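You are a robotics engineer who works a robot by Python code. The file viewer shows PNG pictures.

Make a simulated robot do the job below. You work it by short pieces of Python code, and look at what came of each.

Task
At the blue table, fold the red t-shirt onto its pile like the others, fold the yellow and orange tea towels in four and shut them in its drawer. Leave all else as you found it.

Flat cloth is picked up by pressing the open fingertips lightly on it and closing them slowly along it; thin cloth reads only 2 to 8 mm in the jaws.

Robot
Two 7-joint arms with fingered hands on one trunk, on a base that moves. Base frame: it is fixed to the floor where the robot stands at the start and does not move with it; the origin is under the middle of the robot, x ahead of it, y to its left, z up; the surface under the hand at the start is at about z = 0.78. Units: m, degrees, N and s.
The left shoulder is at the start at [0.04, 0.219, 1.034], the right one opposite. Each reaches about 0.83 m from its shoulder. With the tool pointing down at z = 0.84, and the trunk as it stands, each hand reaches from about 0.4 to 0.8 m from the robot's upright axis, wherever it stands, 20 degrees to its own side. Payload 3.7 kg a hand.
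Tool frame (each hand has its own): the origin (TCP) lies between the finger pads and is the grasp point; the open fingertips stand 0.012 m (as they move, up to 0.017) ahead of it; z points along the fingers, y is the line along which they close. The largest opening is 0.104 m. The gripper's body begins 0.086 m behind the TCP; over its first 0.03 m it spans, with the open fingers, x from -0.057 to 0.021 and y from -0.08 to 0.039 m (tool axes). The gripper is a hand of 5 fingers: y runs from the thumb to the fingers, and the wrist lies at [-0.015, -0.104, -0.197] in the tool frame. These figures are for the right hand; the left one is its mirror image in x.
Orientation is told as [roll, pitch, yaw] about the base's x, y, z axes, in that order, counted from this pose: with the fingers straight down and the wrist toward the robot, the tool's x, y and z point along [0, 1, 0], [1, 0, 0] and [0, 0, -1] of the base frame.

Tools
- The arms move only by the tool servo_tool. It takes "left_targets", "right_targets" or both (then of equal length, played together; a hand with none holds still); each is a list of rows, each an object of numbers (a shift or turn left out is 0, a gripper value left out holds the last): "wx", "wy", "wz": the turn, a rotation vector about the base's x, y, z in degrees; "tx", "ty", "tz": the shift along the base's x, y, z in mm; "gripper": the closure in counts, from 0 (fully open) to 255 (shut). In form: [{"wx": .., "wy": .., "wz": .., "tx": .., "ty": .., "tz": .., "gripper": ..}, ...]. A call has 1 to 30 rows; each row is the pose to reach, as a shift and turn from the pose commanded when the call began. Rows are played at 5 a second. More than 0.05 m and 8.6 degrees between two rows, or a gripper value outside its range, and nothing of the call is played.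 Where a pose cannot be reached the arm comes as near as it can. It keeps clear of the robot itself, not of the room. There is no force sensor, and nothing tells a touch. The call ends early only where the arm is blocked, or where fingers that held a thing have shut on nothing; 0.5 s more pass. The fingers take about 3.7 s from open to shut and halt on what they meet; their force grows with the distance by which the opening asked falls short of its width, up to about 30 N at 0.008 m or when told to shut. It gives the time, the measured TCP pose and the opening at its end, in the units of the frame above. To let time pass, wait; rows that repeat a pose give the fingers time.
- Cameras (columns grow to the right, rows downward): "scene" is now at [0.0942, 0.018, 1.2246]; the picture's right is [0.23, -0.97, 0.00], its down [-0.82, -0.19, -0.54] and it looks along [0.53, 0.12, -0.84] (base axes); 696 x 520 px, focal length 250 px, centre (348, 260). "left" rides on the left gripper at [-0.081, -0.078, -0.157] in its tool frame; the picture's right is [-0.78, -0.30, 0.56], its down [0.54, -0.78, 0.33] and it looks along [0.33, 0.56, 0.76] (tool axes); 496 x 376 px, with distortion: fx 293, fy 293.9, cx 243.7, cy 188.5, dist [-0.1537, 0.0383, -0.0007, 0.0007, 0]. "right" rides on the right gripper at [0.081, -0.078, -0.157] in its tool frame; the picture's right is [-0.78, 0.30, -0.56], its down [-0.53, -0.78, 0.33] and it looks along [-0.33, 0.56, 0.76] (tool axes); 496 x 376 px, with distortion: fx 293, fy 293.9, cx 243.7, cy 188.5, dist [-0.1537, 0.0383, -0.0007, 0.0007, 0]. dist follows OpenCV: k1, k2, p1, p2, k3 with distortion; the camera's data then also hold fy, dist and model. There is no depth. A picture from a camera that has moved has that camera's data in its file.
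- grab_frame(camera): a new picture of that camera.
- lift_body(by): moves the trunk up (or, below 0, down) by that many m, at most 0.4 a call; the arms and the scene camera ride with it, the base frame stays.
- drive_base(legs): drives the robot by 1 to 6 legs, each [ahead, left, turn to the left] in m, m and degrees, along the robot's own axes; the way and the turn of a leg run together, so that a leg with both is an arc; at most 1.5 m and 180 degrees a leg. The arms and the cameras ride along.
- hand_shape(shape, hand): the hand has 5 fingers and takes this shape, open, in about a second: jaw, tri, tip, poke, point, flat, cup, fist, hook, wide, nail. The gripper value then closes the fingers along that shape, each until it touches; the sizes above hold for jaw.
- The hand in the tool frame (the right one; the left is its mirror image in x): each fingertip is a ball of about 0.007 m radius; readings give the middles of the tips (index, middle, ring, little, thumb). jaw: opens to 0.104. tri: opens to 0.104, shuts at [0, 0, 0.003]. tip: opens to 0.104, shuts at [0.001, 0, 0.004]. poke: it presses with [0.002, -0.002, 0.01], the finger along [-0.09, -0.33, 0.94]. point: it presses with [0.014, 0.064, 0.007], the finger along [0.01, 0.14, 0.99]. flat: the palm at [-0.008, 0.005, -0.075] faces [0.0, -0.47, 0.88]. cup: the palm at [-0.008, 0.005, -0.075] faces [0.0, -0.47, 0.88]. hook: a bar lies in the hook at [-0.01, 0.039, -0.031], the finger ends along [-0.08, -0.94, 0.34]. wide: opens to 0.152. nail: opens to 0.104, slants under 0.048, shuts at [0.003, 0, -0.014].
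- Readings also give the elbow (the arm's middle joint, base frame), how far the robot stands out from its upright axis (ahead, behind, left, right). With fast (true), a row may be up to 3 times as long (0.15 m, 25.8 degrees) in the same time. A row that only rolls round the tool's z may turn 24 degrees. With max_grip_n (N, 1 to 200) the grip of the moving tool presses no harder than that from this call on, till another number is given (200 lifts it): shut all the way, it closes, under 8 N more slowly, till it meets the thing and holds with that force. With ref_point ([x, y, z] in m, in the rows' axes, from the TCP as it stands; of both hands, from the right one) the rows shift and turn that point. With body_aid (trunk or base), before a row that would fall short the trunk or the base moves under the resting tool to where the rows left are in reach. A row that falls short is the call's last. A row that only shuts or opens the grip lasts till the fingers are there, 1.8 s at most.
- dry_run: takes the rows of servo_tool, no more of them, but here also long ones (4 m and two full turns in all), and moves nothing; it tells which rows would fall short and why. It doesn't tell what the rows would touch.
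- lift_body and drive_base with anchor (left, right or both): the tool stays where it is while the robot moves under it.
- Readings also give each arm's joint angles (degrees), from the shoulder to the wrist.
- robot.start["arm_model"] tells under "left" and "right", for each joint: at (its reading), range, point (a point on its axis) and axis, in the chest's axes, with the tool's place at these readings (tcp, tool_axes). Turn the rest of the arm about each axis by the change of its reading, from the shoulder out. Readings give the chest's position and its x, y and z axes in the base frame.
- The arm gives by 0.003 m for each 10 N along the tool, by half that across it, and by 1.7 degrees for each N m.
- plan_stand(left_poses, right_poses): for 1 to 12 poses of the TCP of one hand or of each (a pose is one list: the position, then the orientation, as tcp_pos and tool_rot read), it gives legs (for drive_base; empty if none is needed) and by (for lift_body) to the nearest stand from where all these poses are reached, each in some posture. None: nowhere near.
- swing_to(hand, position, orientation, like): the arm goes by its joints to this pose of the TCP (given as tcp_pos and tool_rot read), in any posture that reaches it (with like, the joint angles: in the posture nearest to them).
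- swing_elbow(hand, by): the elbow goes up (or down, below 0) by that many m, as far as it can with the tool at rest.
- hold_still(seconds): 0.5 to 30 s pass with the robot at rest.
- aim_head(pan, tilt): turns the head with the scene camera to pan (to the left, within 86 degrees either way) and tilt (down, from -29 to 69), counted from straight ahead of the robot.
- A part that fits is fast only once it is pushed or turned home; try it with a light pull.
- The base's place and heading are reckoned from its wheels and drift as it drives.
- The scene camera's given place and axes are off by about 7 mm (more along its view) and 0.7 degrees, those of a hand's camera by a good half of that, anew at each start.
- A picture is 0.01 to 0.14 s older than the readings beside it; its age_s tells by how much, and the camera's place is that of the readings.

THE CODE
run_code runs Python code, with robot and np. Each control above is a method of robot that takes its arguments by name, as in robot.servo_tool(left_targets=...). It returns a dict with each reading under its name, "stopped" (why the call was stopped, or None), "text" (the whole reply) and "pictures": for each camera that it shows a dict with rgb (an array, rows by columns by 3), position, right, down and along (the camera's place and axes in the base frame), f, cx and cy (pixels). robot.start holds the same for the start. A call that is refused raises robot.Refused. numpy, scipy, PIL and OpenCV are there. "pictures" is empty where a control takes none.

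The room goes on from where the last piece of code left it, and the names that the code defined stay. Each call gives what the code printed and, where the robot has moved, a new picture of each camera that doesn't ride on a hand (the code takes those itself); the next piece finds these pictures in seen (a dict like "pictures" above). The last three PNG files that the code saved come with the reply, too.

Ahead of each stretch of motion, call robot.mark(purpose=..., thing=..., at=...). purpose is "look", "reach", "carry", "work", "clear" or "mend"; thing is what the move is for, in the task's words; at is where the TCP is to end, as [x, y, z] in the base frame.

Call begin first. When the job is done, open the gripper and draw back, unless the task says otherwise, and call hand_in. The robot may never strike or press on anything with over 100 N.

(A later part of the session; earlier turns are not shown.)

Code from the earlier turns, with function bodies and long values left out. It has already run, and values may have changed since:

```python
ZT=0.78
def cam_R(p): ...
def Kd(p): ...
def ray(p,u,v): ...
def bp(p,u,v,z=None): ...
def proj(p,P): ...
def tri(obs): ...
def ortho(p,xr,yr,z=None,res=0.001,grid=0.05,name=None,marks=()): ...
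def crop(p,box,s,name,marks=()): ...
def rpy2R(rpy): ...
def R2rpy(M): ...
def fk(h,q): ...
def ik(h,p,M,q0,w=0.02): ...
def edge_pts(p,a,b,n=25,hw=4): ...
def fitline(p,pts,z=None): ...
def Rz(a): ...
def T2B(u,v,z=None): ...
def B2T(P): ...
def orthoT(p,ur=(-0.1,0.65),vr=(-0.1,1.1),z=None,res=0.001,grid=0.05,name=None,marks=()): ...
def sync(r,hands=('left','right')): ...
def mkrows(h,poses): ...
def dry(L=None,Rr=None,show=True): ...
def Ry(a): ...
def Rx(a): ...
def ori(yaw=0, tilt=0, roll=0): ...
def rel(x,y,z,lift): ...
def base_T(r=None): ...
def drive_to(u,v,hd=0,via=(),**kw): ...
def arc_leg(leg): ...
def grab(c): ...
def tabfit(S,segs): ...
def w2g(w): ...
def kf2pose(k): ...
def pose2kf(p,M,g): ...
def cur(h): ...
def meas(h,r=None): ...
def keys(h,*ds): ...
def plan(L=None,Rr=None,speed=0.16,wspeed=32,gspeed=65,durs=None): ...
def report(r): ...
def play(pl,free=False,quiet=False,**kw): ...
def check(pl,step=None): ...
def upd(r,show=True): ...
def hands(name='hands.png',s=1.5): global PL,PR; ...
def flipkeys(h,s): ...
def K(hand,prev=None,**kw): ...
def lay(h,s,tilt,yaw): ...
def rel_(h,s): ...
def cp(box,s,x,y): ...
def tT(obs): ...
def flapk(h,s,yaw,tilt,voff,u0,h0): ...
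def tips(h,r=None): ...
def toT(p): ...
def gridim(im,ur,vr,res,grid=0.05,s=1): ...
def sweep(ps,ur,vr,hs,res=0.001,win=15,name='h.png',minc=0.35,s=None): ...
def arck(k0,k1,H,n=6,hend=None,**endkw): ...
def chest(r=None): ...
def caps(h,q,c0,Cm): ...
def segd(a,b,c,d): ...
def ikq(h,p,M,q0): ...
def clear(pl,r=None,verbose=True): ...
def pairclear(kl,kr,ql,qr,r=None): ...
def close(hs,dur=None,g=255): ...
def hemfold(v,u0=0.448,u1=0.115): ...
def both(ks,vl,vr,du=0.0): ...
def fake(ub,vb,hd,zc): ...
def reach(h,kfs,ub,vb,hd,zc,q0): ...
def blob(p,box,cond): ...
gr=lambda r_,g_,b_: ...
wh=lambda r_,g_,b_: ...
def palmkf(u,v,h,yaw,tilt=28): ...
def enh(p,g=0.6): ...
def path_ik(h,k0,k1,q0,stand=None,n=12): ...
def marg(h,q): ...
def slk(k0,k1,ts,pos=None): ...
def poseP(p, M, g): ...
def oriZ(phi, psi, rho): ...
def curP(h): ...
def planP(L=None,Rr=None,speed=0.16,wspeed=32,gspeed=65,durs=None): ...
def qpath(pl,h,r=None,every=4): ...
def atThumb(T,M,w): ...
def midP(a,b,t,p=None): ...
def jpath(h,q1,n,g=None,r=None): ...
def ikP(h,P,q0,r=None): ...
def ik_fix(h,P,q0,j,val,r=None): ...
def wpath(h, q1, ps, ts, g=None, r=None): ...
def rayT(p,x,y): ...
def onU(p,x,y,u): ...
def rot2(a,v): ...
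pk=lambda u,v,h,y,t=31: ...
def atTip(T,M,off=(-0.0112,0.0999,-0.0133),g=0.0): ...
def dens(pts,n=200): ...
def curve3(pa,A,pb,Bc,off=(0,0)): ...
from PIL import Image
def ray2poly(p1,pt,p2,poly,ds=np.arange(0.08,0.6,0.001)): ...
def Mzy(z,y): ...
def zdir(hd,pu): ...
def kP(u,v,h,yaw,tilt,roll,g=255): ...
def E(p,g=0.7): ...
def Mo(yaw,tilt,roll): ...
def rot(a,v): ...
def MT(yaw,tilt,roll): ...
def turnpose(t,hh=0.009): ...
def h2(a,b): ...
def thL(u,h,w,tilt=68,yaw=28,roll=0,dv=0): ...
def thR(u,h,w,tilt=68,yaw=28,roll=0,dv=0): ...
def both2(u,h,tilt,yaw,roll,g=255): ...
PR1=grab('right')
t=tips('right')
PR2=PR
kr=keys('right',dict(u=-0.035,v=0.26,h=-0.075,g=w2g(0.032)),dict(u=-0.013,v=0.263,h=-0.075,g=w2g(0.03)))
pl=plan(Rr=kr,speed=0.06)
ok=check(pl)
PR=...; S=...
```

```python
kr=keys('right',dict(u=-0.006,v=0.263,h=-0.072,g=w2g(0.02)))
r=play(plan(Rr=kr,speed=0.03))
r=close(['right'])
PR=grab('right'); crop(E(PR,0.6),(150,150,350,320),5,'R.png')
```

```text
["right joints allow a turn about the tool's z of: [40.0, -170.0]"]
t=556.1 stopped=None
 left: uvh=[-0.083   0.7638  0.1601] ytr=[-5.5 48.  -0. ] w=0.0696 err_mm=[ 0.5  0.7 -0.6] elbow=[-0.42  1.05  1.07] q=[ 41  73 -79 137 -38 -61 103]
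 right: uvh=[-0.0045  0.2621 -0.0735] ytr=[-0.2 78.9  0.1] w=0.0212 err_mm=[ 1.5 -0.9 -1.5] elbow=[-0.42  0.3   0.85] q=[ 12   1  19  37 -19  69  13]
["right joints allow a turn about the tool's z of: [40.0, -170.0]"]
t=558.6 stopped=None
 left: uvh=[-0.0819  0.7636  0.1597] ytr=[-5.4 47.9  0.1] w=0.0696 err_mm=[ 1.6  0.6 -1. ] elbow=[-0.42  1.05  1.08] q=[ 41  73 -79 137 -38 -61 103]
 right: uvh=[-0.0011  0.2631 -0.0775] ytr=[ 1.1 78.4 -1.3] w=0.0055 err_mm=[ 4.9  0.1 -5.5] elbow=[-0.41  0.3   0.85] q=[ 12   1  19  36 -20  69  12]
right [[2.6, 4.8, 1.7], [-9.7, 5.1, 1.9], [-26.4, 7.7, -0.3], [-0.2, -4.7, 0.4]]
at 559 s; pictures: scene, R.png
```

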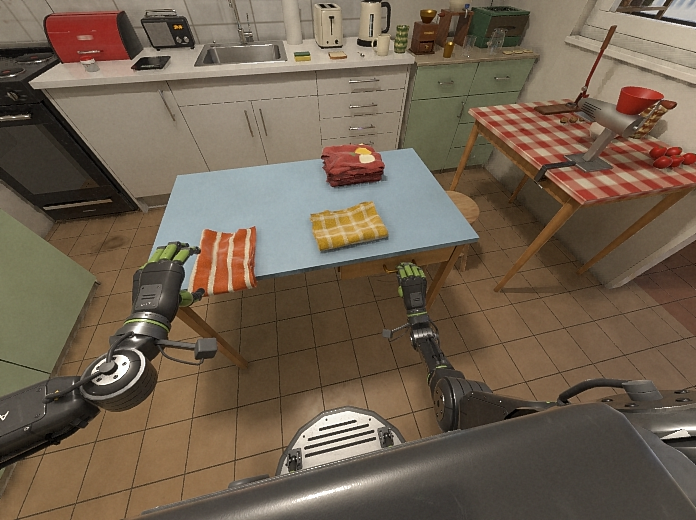

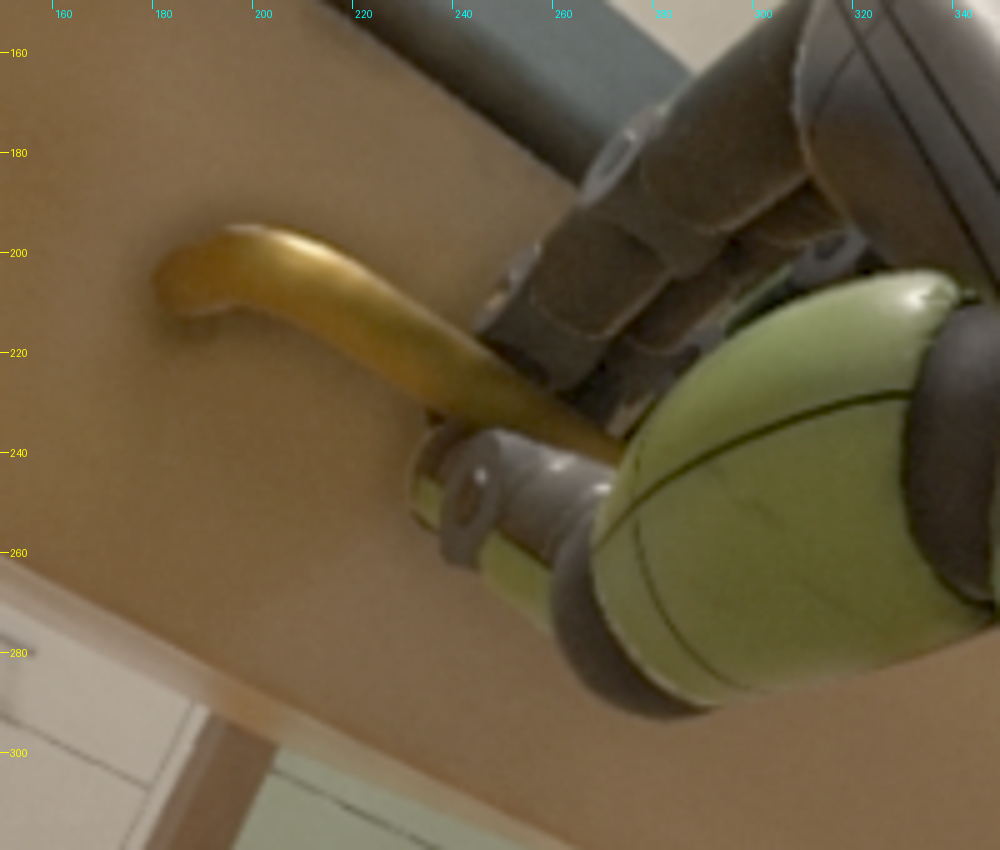

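```python
robot.mark(purpose='work', thing='drawer', at=[float(x) for x in T2B(-0.25,0.263,ZT-0.076)])
kr=keys('right',dict(u=-0.018,v=0.2635,h=-0.0755),dict(u=-0.175,v=0.2635,h=-0.0755))
pl=plan(Rr=kr,speed=0.08)
ok=check(pl)
if ok:
    r=play(pl)
    S=grab('scene'); PR=grab('right'); PL=grab('left')
    crop(E(S,0.8),(300,220,520,380),6,'S.png')
    hands()
```

```text
11 rows (step 1 ): ['every row is in reach']
["right joints allow a turn about the tool's z of: [40.0, -120.0]"]
t=561.3 stopped=None
 left: uvh=[-0.0824  0.7626  0.1599] ytr=[-5.5 47.9  0.1] w=0.0696 err_mm=[ 1.1 -0.5 -0.8] elbow=[-0.42  1.05  1.08] q=[ 41  73 -79 136 -38 -61 103]
 right: uvh=[-0.1685  0.2596 -0.0786] ytr=[ 1.2 78.6 -1.5] w=0.0041 err_mm=[ 6.5 -3.9 -3.1] elbow=[-0.58  0.31  0.85] q=[-17   0  14  64 -11  70  13]
at 561 s; pictures: scene, S.png, hands.png
```

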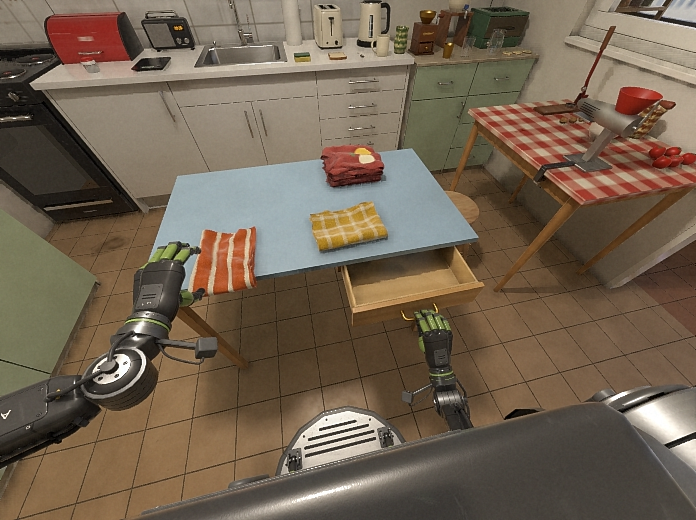

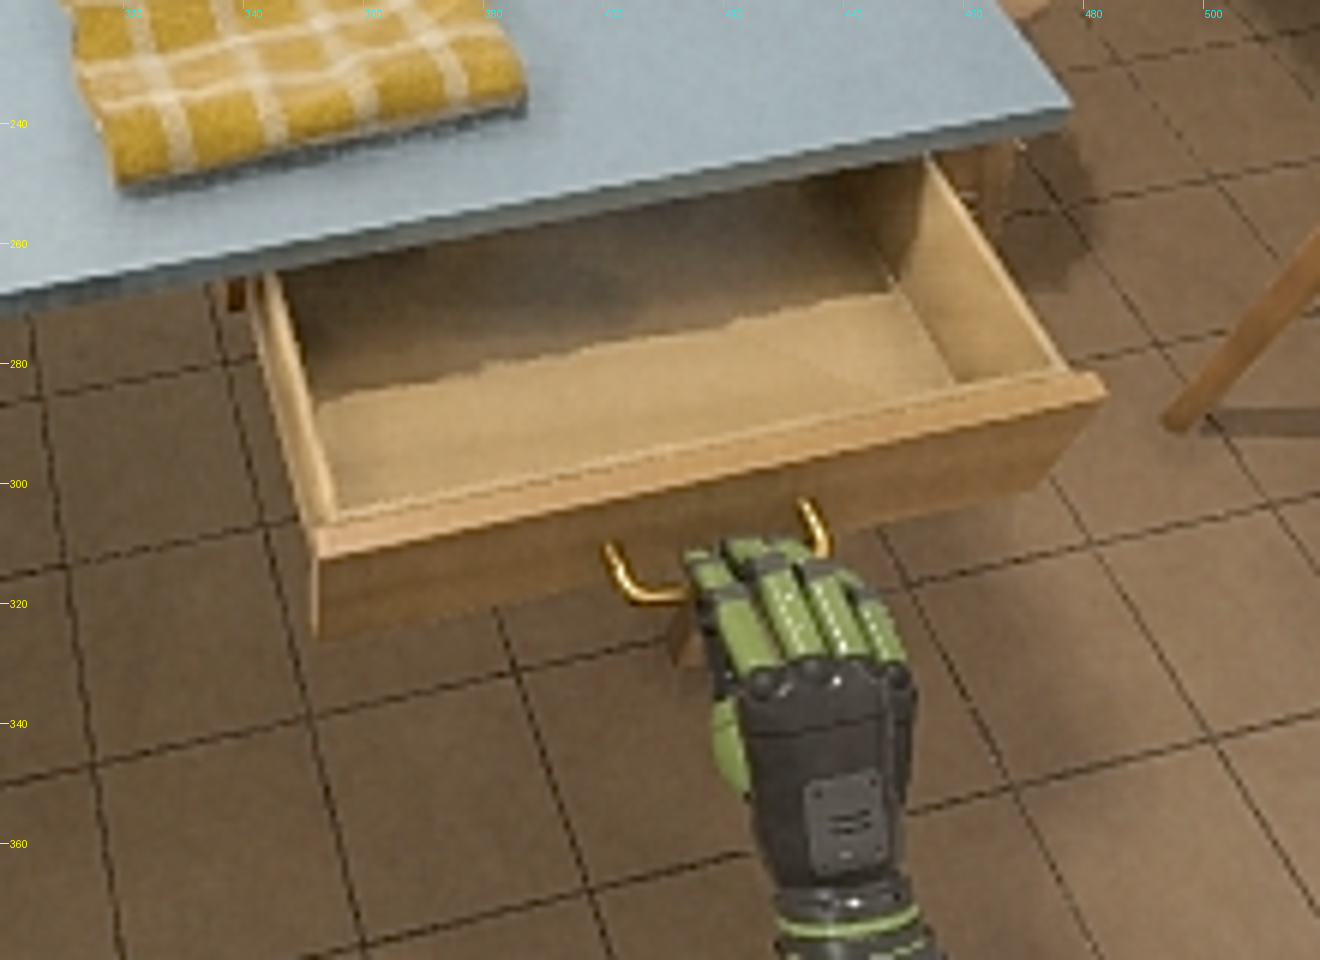

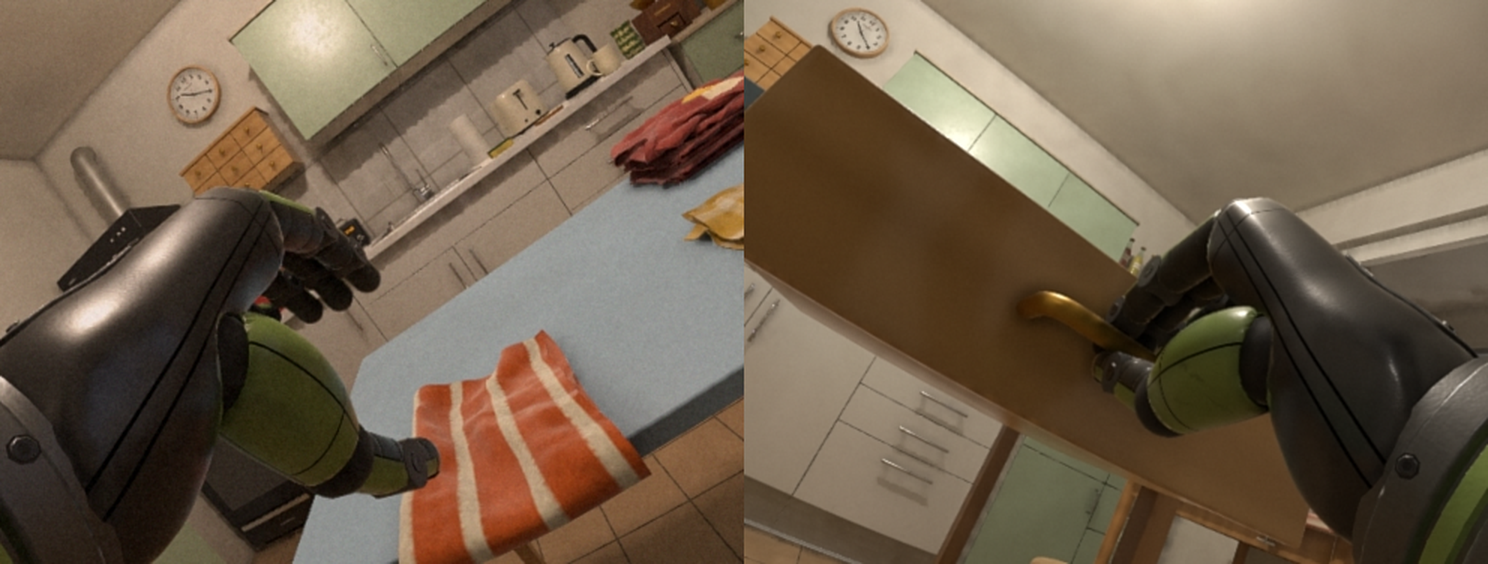

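```python
def px(x,y): return (300+x/6,220+y/6)
def at(x,y,h): return np.round(B2T(bp(S,*px(x,y),ZT+h))-[0,0,ZT],3)
for nm,x,y,h in [('front top outer L',313,557,-0.028),('front top outer R',1108,392,-0.028),('front top inner L',313,530,-0.028),('inner corner L',338,512,-0.036),('inner corner R',1060,372,-0.036),('wall L far',282,272,-0.036),('wall R far',922,158,-0.036),('table corner',1073,103,0),('table edge',400,225,0)]:
    print(nm,at(x,y,h))
for h in (-0.095,-0.105,-0.115): print('floor R',h,at(955,383,h),at(895,280,h))
print('front bottom L',np.round(onU(S,*px(316,640),-0.15),3))
o=orthoT(S,ur=(-0.3,0.3),vr=(-0.05,0.9),z=ZT-0.03,res=0.0008,name='ortho.png')
```

```text
front top outer L [-0.154  0.445 -0.028]
front top outer R [-0.15   0.058 -0.028]
front top inner L [-0.141  0.442 -0.028]
inner corner L [-0.131  0.428 -0.036]
inner corner R [-0.131  0.069 -0.036]
wall L far [ 0.007  0.425 -0.036]
wall R far [ 0.01   0.07  -0.036]
table corner [0.002 0.001 0.   ]
table edge [-0.003  0.368  0.   ]
floor R -0.095 [-0.096  0.083 -0.095] [-0.026  0.084 -0.095]
floor R -0.105 [-0.091  0.077 -0.105] [-0.02   0.077 -0.105]
floor R -0.115 [-0.085  0.07  -0.115] [-0.014  0.071 -0.115]
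front bottom L [-0.15   0.441 -0.129]
at 561 s; pictures: ortho.png
```

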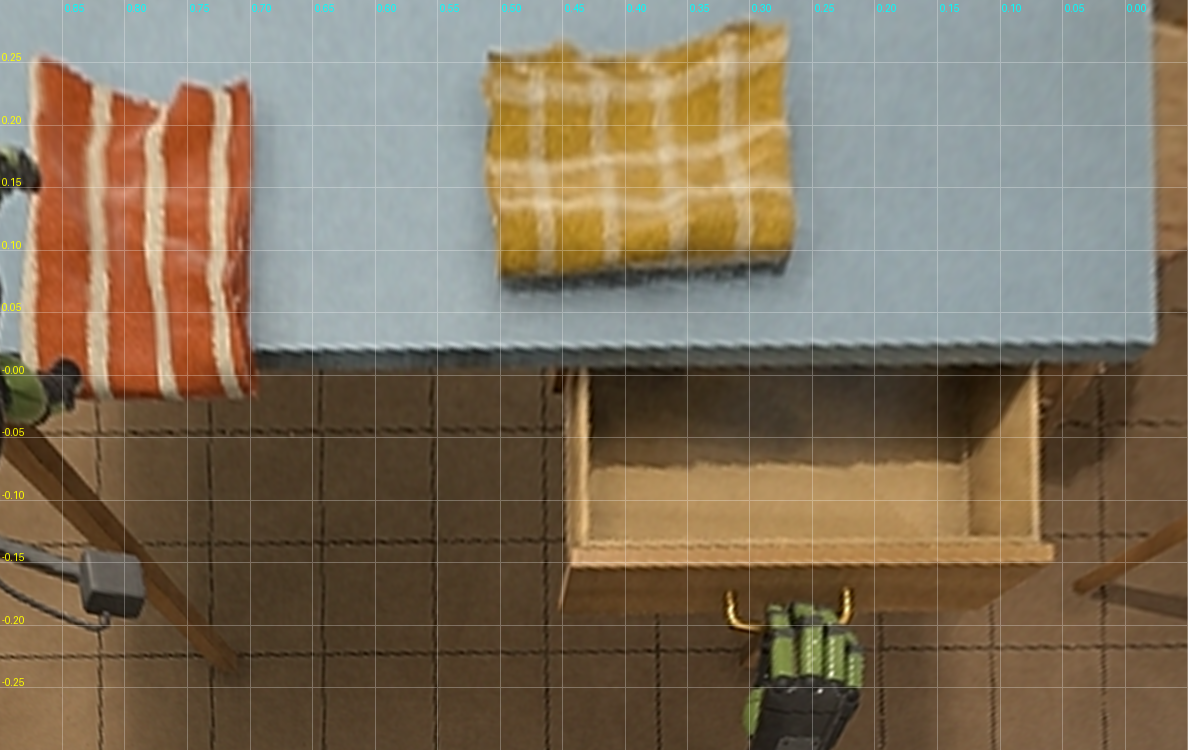

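```python
kr=keys('right',dict(u=-0.20,v=0.260,h=-0.077),dict(u=-0.278,v=0.2575,h=-0.077))
pl=plan(Rr=kr,speed=0.06)
ok=check(pl); qpath(pl,'right',every=10)
if ok:
    r=play(pl)
    print(r['chest position'], r['stands out'])
    S=grab('scene'); PR=grab('right')
    crop(E(S,0.8),(300,220,540,420),5,'S.png')
```

```text
9 rows (step 1 ): ['every row is in reach']
right 8 [-31.  -1.  16.  69.  -9.  79.  15.] 0.0 [-0.65  0.31  0.88]
["right joints allow a turn about the tool's z of: [100.0, -310.0]"]
t=563.4 stopped=None
 left: uvh=[-0.083   0.7633  0.1603] ytr=[-5.5 48.   0.1] w=0.0696 err_mm=[ 0.5  0.2 -0.4] elbow=[-0.42  1.05  1.08] q=[ 41  73 -79 137 -38 -61 103]
 right: uvh=[-0.2717  0.256  -0.0792] ytr=[ 2.3 78.9 -2.4] w=0.0020 err_mm=[ 6.3 -1.5 -2.2] elbow=[-0.65  0.26  0.88] q=[-31  11  -2  68  10  79   2]
[-0.0582, 0.5358, 1.158] [0.5, 0.35, 0.58, 0.34]
at 563 s; pictures: scene, S.png
```

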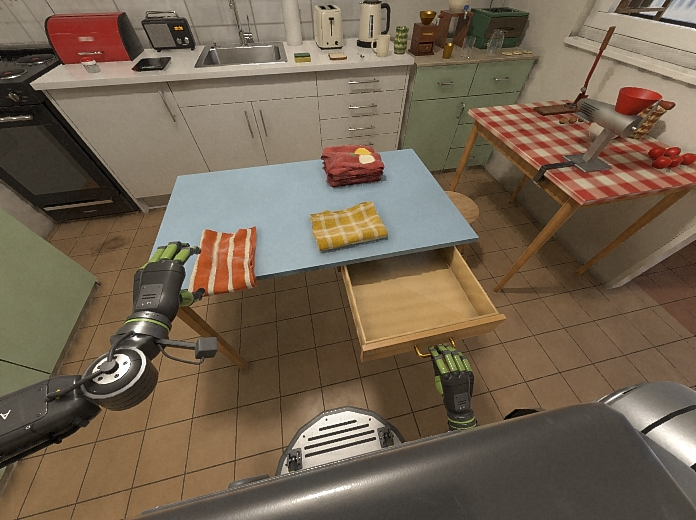

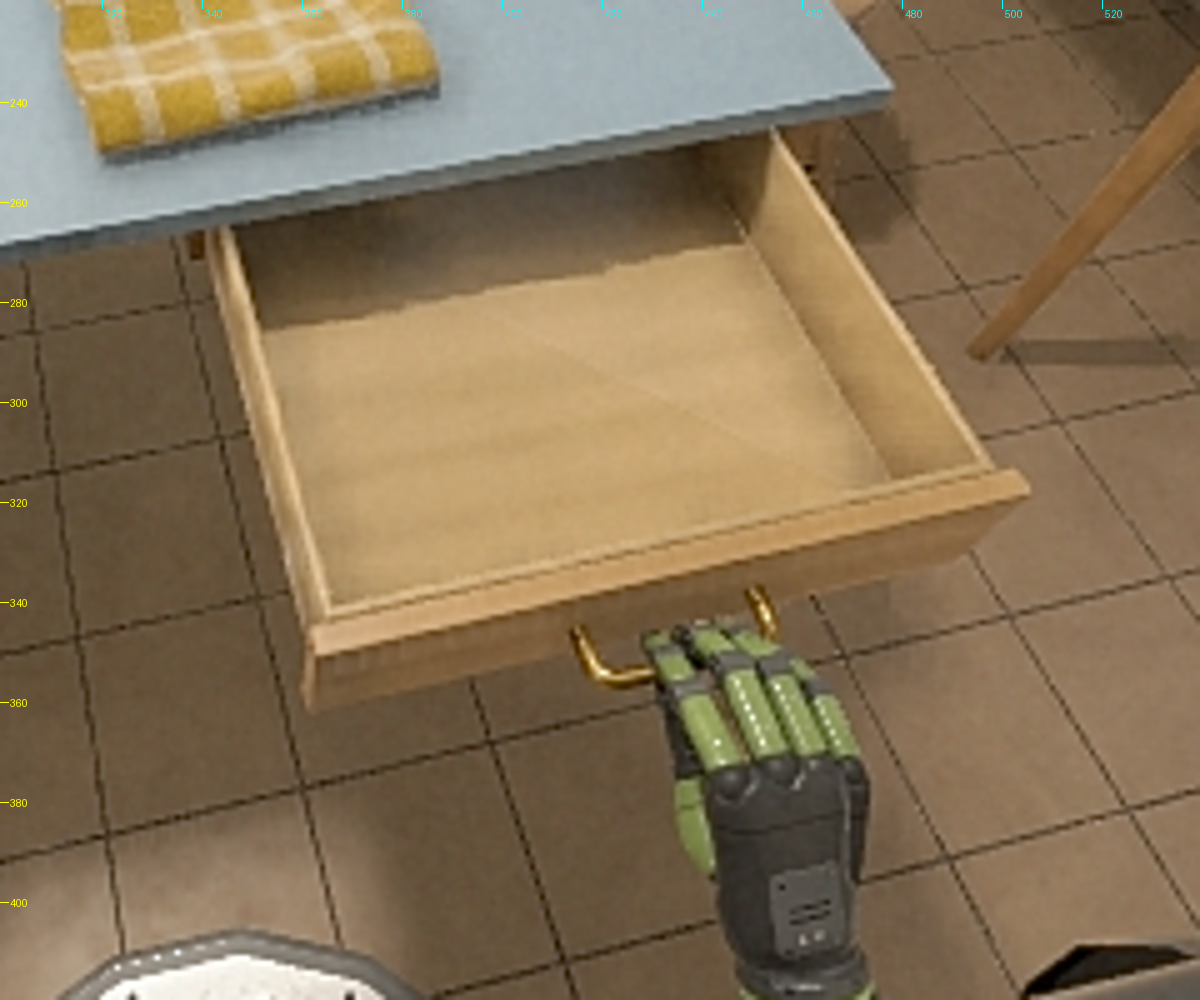

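```python
robot.mark(purpose='clear', thing='drawer', at=[float(x) for x in T2B(-0.29,0.29,ZT-0.02)])
kr=keys('right',dict(u=-0.272,v=0.2565,h=-0.0775,g=w2g(0.008)),dict(u=-0.274,h=-0.076,g=w2g(0.028)),dict(u=-0.304,h=-0.075,g=w2g(0.03)),dict(u=-0.306,v=0.275,h=-0.045,tilt=81),dict(u=-0.285,v=0.295,h=-0.012,tilt=82,yaw=-3))
pl=plan(Rr=kr,speed=0.07)
ok=check(pl); qpath(pl,'right',every=3)
if ok:
    r=play(pl)
    S=grab('scene'); PR=grab('right')
    crop(E(S,0.8),(300,220,540,420),5,'S.png')
```

```text
14 rows (step 1 ): ['every row is in reach']
right 2 [-32.  11.  -2.  69.  10.  79.   2.] 0.0 [-0.65  0.26  0.88]
right 5 [-32.  11.  -2.  69.  10.  79.   2.] 0.0 [-0.65  0.26  0.88]
right 8 [-37.  10.  -2.  72.  10.  81.   2.] 0.0001 [-0.67  0.26  0.9 ]
right 11 [-41.   8.  -2.  83.   9.  77.  -2.] 0.0 [-0.69  0.27  0.91]
right 13 [-41.   6.  -2.  88.   9.  73.  -4.] 0.0002 [-0.69  0.28  0.91]
["right joints allow a turn about the tool's z of: [330.0, -280.0]"]
t=568.1 stopped=None
 left: uvh=[-0.0846  0.7637  0.1608] ytr=[-5.5 48.1  0.1] w=0.0696 err_mm=[-1.1  0.6  0.1] elbow=[-0.42  1.05  1.08] q=[ 41  73 -79 137 -38 -61 103]
 right: uvh=[-0.2843  0.2946 -0.0135] ytr=[-2.9 81.8 -0. ] w=0.0310 err_mm=[ 0.7 -0.4 -1.5] elbow=[-0.69  0.25  0.91] q=[-40  13  -9  88  18  74 -11]
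at 568 s; pictures: scene, S.png
```

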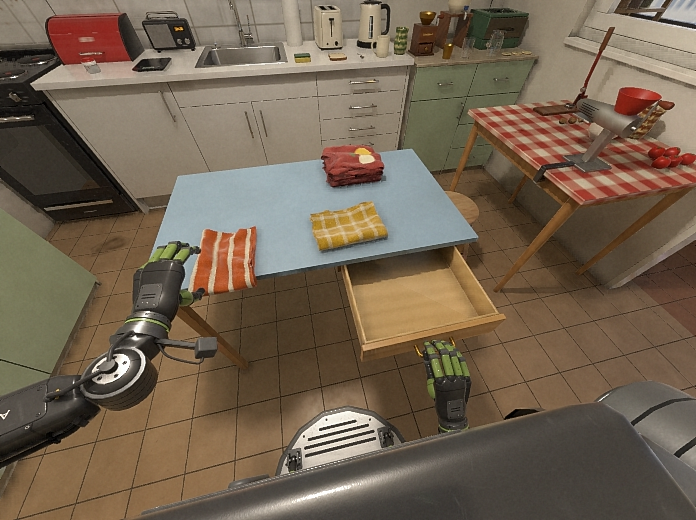

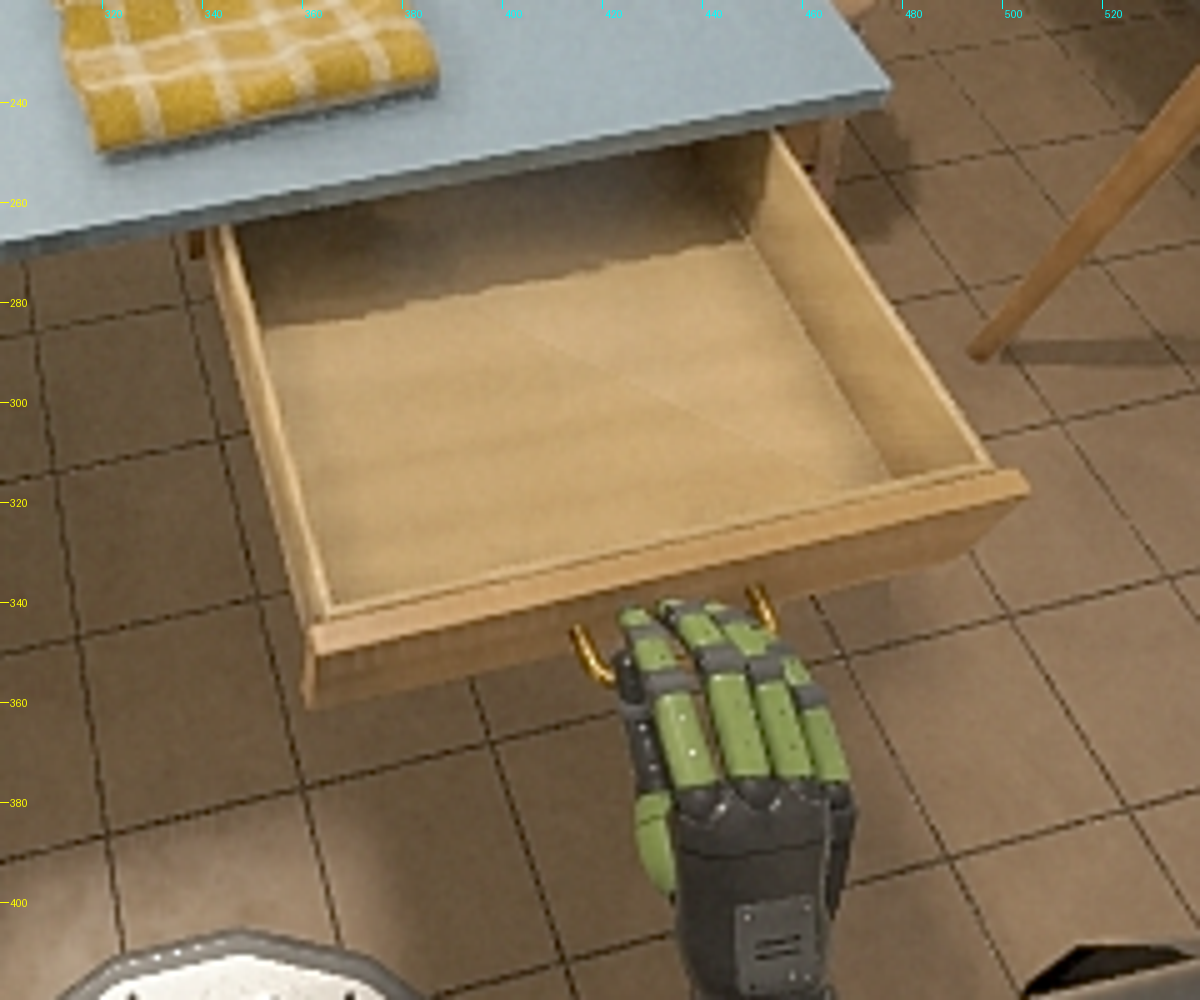

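```python
o=orthoT(S,ur=(-0.1,0.3),vr=(0.2,0.9),z=ZT+0.015,res=0.0006,name='ortho.png')
kr=keys('right',dict(u=-0.262,v=0.305,h=0.028,tilt=80,yaw=-2),dict(u=-0.195,v=0.322,h=0.06,tilt=67,yaw=2),dict(u=-0.08,v=0.35,h=0.10,tilt=42,yaw=8,g=w2g(0.036)),dict(u=0.07,v=0.378,h=0.095,tilt=12,yaw=14,g=w2g(0.04)),dict(u=0.131,v=0.389,h=0.052,tilt=2,yaw=16),dict(u=0.134,v=0.39,h=0.0145,tilt=1.5))
pl=plan(Rr=kr,speed=0.16)
ok=check(pl); qpath(pl,'right',every=3); clear(pl)
```

```text
17 rows (step 1 ): ['every row is in reach']
right 2 [-43.  14.  -8. 111.  22.  45. -17.] 0.0 [-0.7   0.24  0.92]
right 5 [-33.   6.  -0. 128.  29.  -3. -24.] 0.0001 [-0.66  0.28  0.88]
right 8 [ -6.  -6.   5. 127.  17. -49. -21.] 0.0001 [-0.52  0.35  0.84]
right 11 [ 22.  -6.   4. 105.   8. -73. -17.] 0.0 [-0.37  0.35  0.87]
right 14 [ 44.  -5.   3.  68.   5. -73. -16.] 0.0001 [-0.27  0.34  0.95]
right 16 [ 47.  -5.   3.  54.   5. -63. -17.] 0.0 [-0.26  0.34  0.96]
arm-arm (np.float64(0.228), (8, 'Lcam', 'Rcam')) table (np.float64(0.054), (16, 'Rpalm')) ikerr 0.0001
at 568 s; pictures: scene, ortho.png
```

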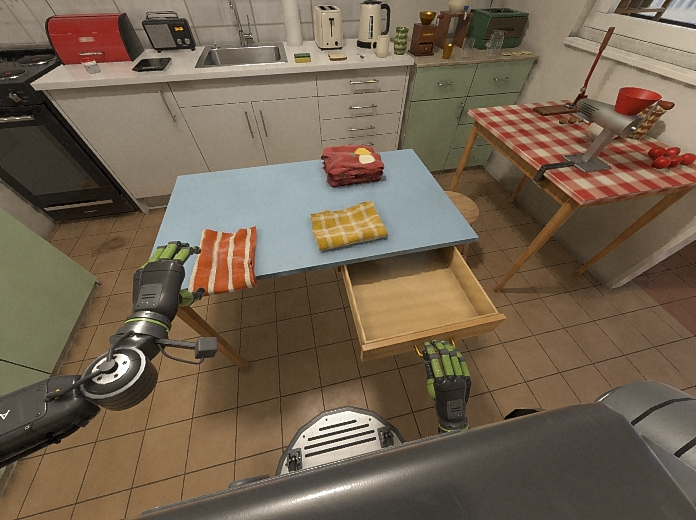

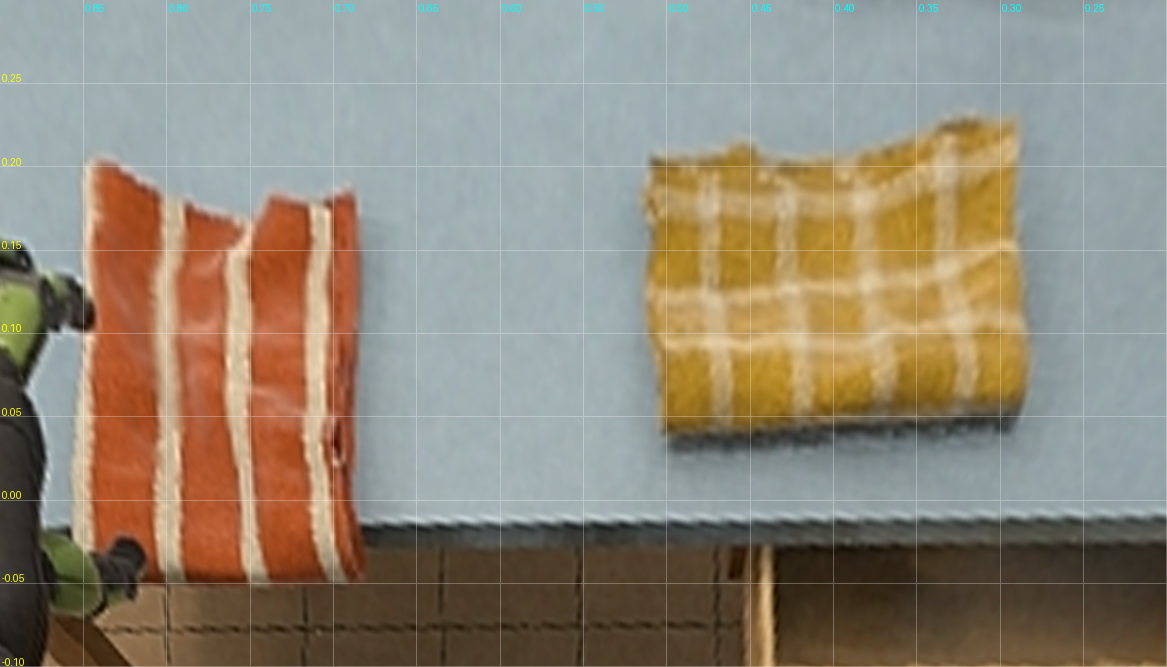

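```python
robot.mark(purpose='reach', thing='yellow tea towel', at=[float(x) for x in T2B(0.13,0.395,ZT+0.0135)])
kr=keys('right',dict(u=-0.262,v=0.305,h=0.028,tilt=80,yaw=-2),dict(u=-0.195,v=0.322,h=0.06,tilt=67,yaw=2),dict(u=-0.08,v=0.352,h=0.10,tilt=42,yaw=8,g=w2g(0.036)),dict(u=0.068,v=0.383,h=0.095,tilt=12,yaw=14,g=w2g(0.04)),dict(u=0.128,v=0.396,h=0.052,tilt=2,yaw=16),dict(u=0.131,v=0.397,h=0.0135,tilt=1.5))
pl=plan(Rr=kr,speed=0.15)
r=play(pl)
print(np.round(tips('right'),4))
PL=grab('left'); PR=grab('right'); hands()
```

```text
["right joints allow a turn about the tool's z of: [70.0, -40.0]"]
t=572.2 stopped=None
 left: uvh=[-0.0838  0.7641  0.1604] ytr=[-5.5 48.   0.1] w=0.0696 err_mm=[-0.3  1.1 -0.3] elbow=[-0.42  1.05  1.08] q=[ 41  73 -79 137 -38 -61 103]
 right: uvh=[0.1343 0.3962 0.015 ] ytr=[16.   1.6 -0.2] w=0.0409 err_mm=[ 3.3 -0.8  1.5] elbow=[-0.25  0.27  0.97] q=[ 49   9 -28  55  26 -60   1]
[[0.1588 0.4091 0.0123]
 [0.1621 0.3919 0.0129]
 [0.1672 0.3776 0.0152]
 [0.1735 0.3633 0.0276]
 [0.107  0.3889 0.011 ]]
at 572 s; pictures: scene, hands.png
```

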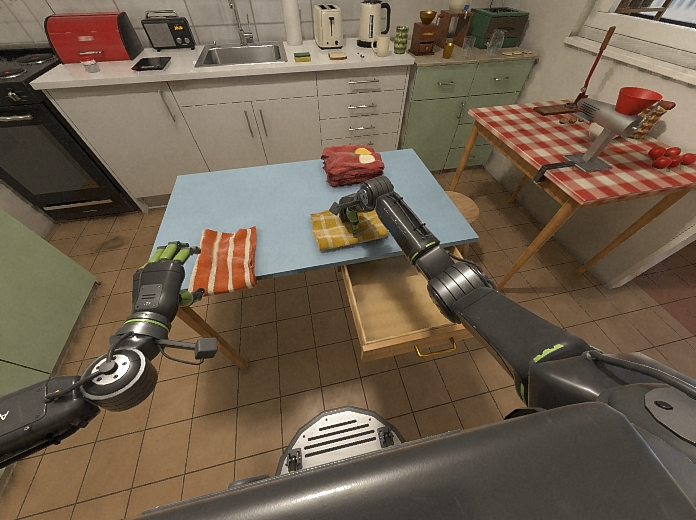

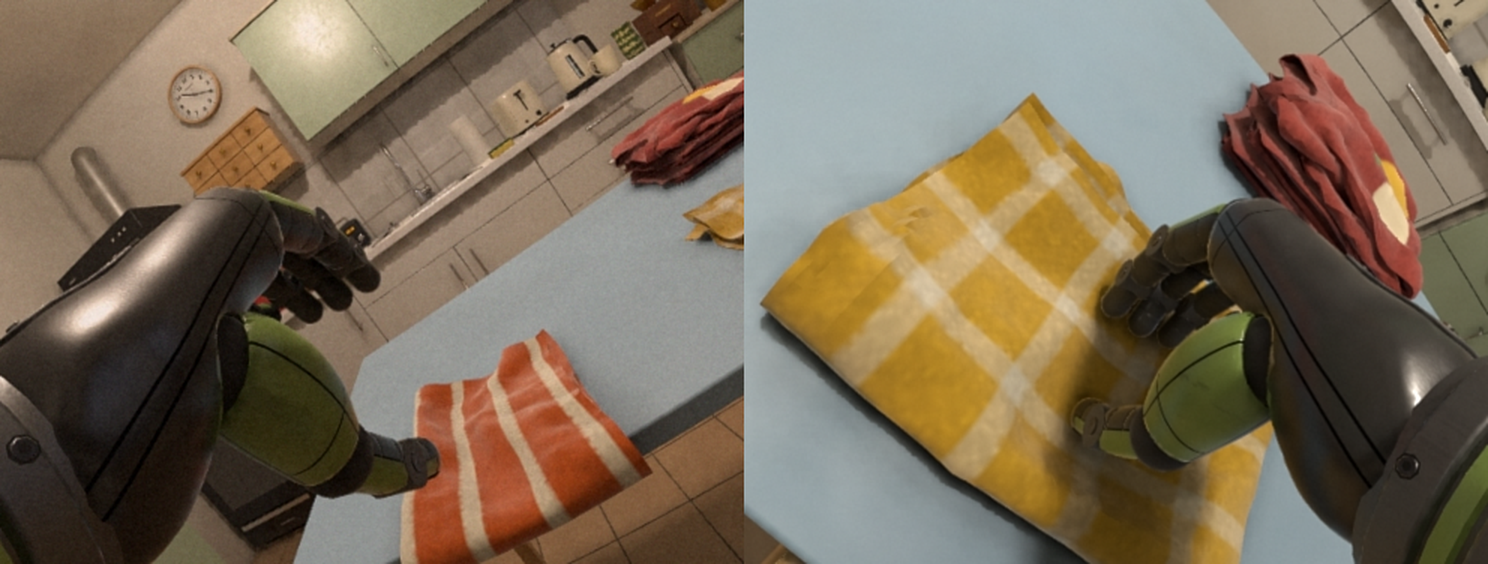

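```python
robot.mark(purpose='work', thing='yellow tea towel', at=[float(x) for x in T2B(0.041,0.39,ZT+0.0117)])
pl=plan(Rr=keys('right',dict(u=0.129,h=0.0117),dict(u=0.09,v=0.394,h=0.0117,yaw=15),dict(u=0.041,v=0.39,h=0.0117,yaw=14)),speed=0.07)
r=play(pl)
S=grab('scene'); PL=grab('left'); PR=grab('right'); hands()
o=orthoT(S,ur=(-0.1,0.3),vr=(0.2,0.9),z=ZT+0.015,res=0.0006,name='ortho.png')
print(np.round(tips('right'),4))
```

```text
["right joints allow a turn about the tool's z of: [120.0, -90.0]"]
t=574.2 stopped=None
 left: uvh=[-0.0834  0.7642  0.1602] ytr=[-5.4 48.   0. ] w=0.0696 err_mm=[ 0.2  1.2 -0.5] elbow=[-0.42  1.05  1.08] q=[ 41  73 -79 137 -38 -61 103]
 right: uvh=[0.0465 0.3899 0.0156] ytr=[14.1  1.8  0. ] w=0.0403 err_mm=[ 5.5 -0.1  3.9] elbow=[-0.32  0.23  0.91] q=[ 33  17 -27  86  22 -71  12]
[[0.0715 0.402  0.0131]
 [0.0754 0.3864 0.0137]
 [0.0788 0.3703 0.0158]
 [0.0846 0.3556 0.0281]
 [0.0188 0.3824 0.0104]]
at 574 s; pictures: scene, hands.png, ortho.png
```

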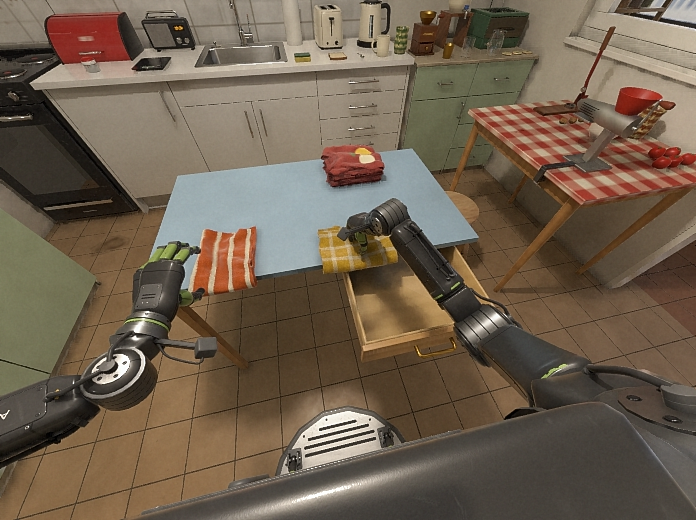

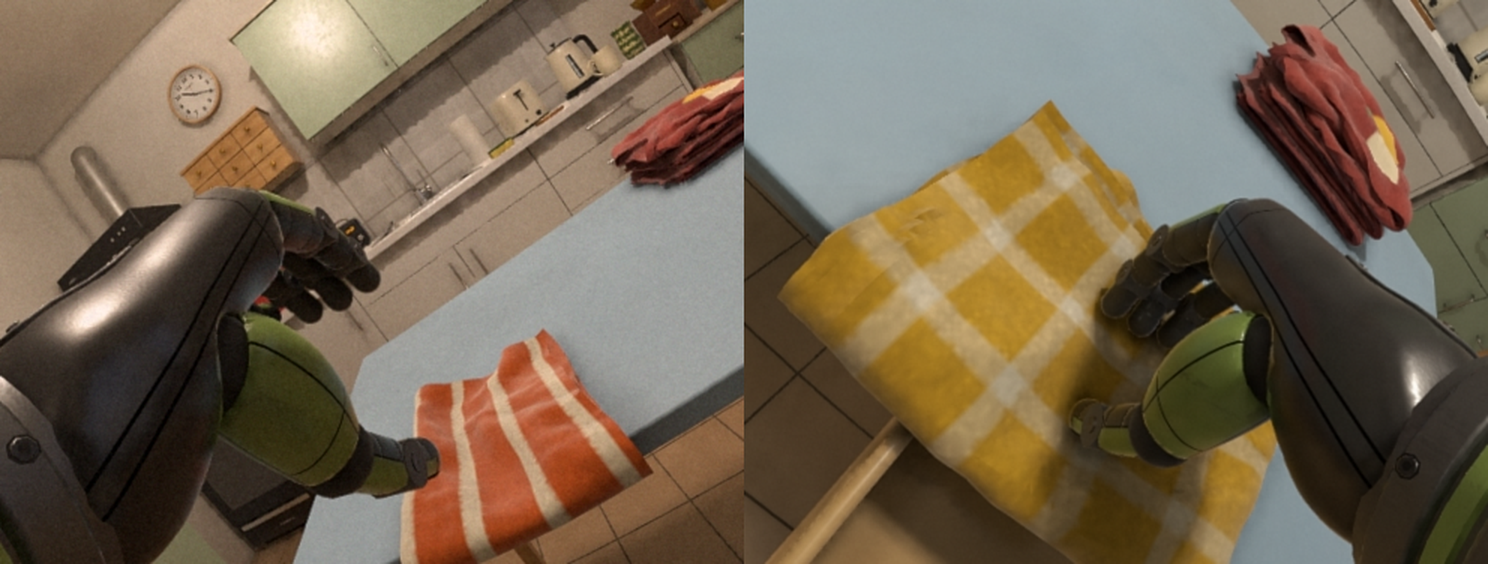

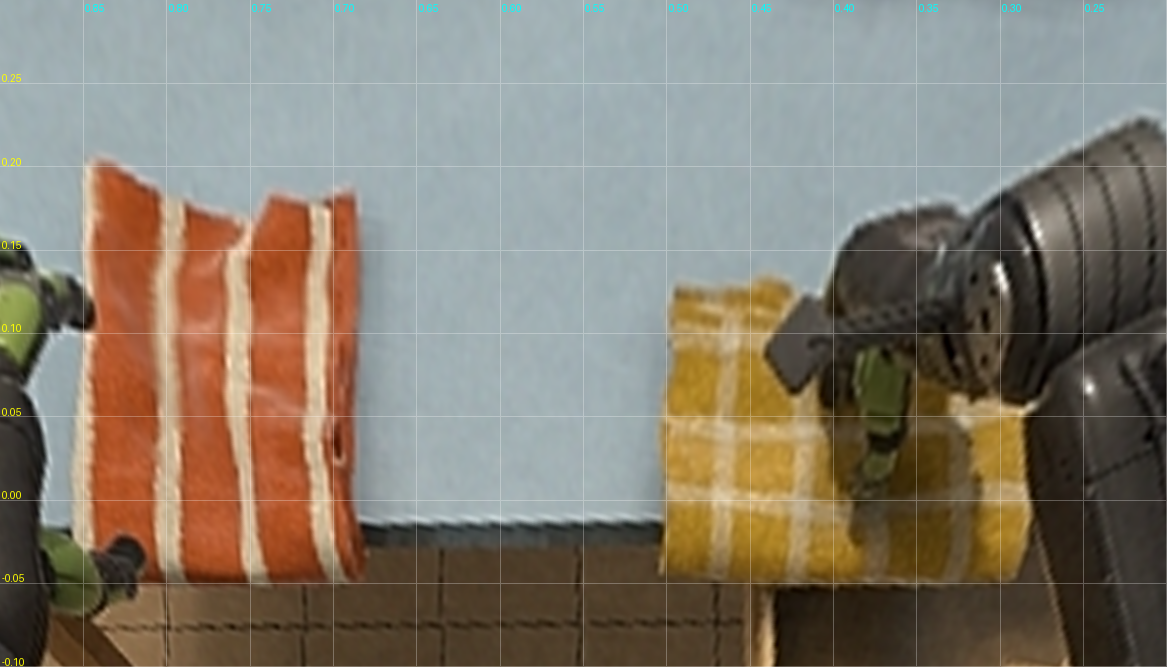

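```python
robot.mark(purpose='reach', thing='yellow tea towel', at=[float(x) for x in T2B(-0.008,0.392,ZT+0.018)])
def thY(u,h,w,tilt,yaw=4,v=0.392): return atThumb([u,v,h],MT(yaw,tilt,0),w)
way=[(0.012,0.045,0.044,4,13,0.384),(-0.05,0.055,0.06,24,9,0.388),(-0.082,0.01,0.074,42,5,0.391),(-0.072,-0.026,0.078,49),(-0.04,-0.03,0.078,50),(-0.024,-0.019,0.062,52),(-0.017,-0.004,0.042,54)]
pl=planP(Rr=[thY(*w) for w in way],speed=0.09)
ok=check(pl); qpath(pl,'right',every=3)
for p,M,g in pl['right'][6::3]:
    print(np.round(B2T(p)-[0,0,ZT],3), 'wrist',np.round(B2T(p+M@np.array([-0.015,-0.104,-0.197]))-[0,0,ZT],3),'cam',np.round(B2T(p+M@np.array([0.081,-0.078,-0.157]))-[0,0,ZT],3))
```

```text
19 rows (step 1 ): ['every row is in reach']
right 2 [ 31.  18. -26.  97.  19. -74.  16.] 0.0 [-0.33  0.22  0.91]
right 5 [ 10.  21. -23. 118.  -0. -58.  27.] 0.0 [-0.43  0.21  0.87]
right 8 [-10.  10. -17. 113. -31. -24.  38.] 0.0002 [-0.54  0.27  0.85]
right 11 [ -7.   0.  -9.  99. -42.  -7.  41.] 0.0 [-0.52  0.32  0.84]
right 14 [ -6.  -2.  -7.  97. -43.  -4.  40.] 0.0001 [-0.51  0.33  0.84]
right 17 [ -6.  -3.  -6.  97. -44.  -2.  40.] 0.0 [-0.51  0.34  0.84]
right 18 [ -6.  -3.  -5.  98. -44.  -1.  40.] 0.0 [-0.51  0.34  0.84]
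[-0.038  0.393  0.062] wrist [-0.229  0.355  0.171] cam [-0.198  0.456  0.151]
[-0.045  0.394  0.013] wrist [-0.26   0.364  0.066] cam [-0.22   0.463  0.059]
[-0.007  0.394  0.007] wrist [-0.224  0.364  0.052] cam [-0.183  0.463  0.047]
[-0.002  0.393  0.014] wrist [-0.22   0.363  0.051] cam [-0.18   0.462  0.048]
[-0.002  0.393  0.02 ] wrist [-0.221  0.363  0.051] cam [-0.18   0.462  0.049]
at 574 s; pictures: scene
```

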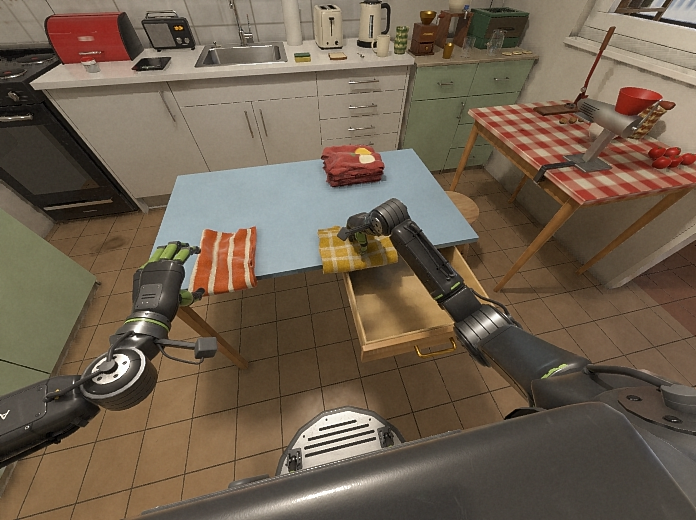

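```python
pl=planP(Rr=[thY(*w) for w in way[:4]],speed=0.10)
r=play(pl)
S=grab('scene'); PR=grab('right'); PL=grab('left')
Image.fromarray(E(PR,0.7)['rgb']).resize((1240,940),Image.LANCZOS).save('R.png')
crop(E(S,0.8),(300,200,500,380),5,'S.png')
for P in [(-0.048,0.392,0.0),(-0.048,0.392,0.015),(-0.048,0.392,-0.015),(-0.048,0.5,0.0),(-0.002,0.55,0.0)]:
    print(P,np.round(proj(PR,T2B(P[0],P[1],ZT+P[2]))*2.5))
```

```text
["right joints allow a turn about the tool's z of: [10.0, -120.0]"]
t=576.9 stopped=None
 left: uvh=[-0.0837  0.7646  0.1604] ytr=[-5.4 48.   0. ] w=0.0696 err_mm=[-0.2  1.5 -0.3] elbow=[-0.42  1.05  1.08] q=[ 41  73 -79 137 -38 -61 103]
 right: uvh=[-0.0416  0.3935  0.0078] ytr=[ 4.1 49.1 -0.1] w=0.0763 err_mm=[ 1.8 -0.5 -2.2] elbow=[-0.55  0.31  0.84] q=[-12   2 -10 105 -45 -10  45]
(-0.048, 0.392, 0.0) [591. 647.]
(-0.048, 0.392, 0.015) [626. 601.]
(-0.048, 0.392, -0.015) [557. 692.]
(-0.048, 0.5, 0.0) [208. 404.]
(-0.002, 0.55, 0.0) [114. 280.]
at 577 s; pictures: scene, R.png, S.png
```

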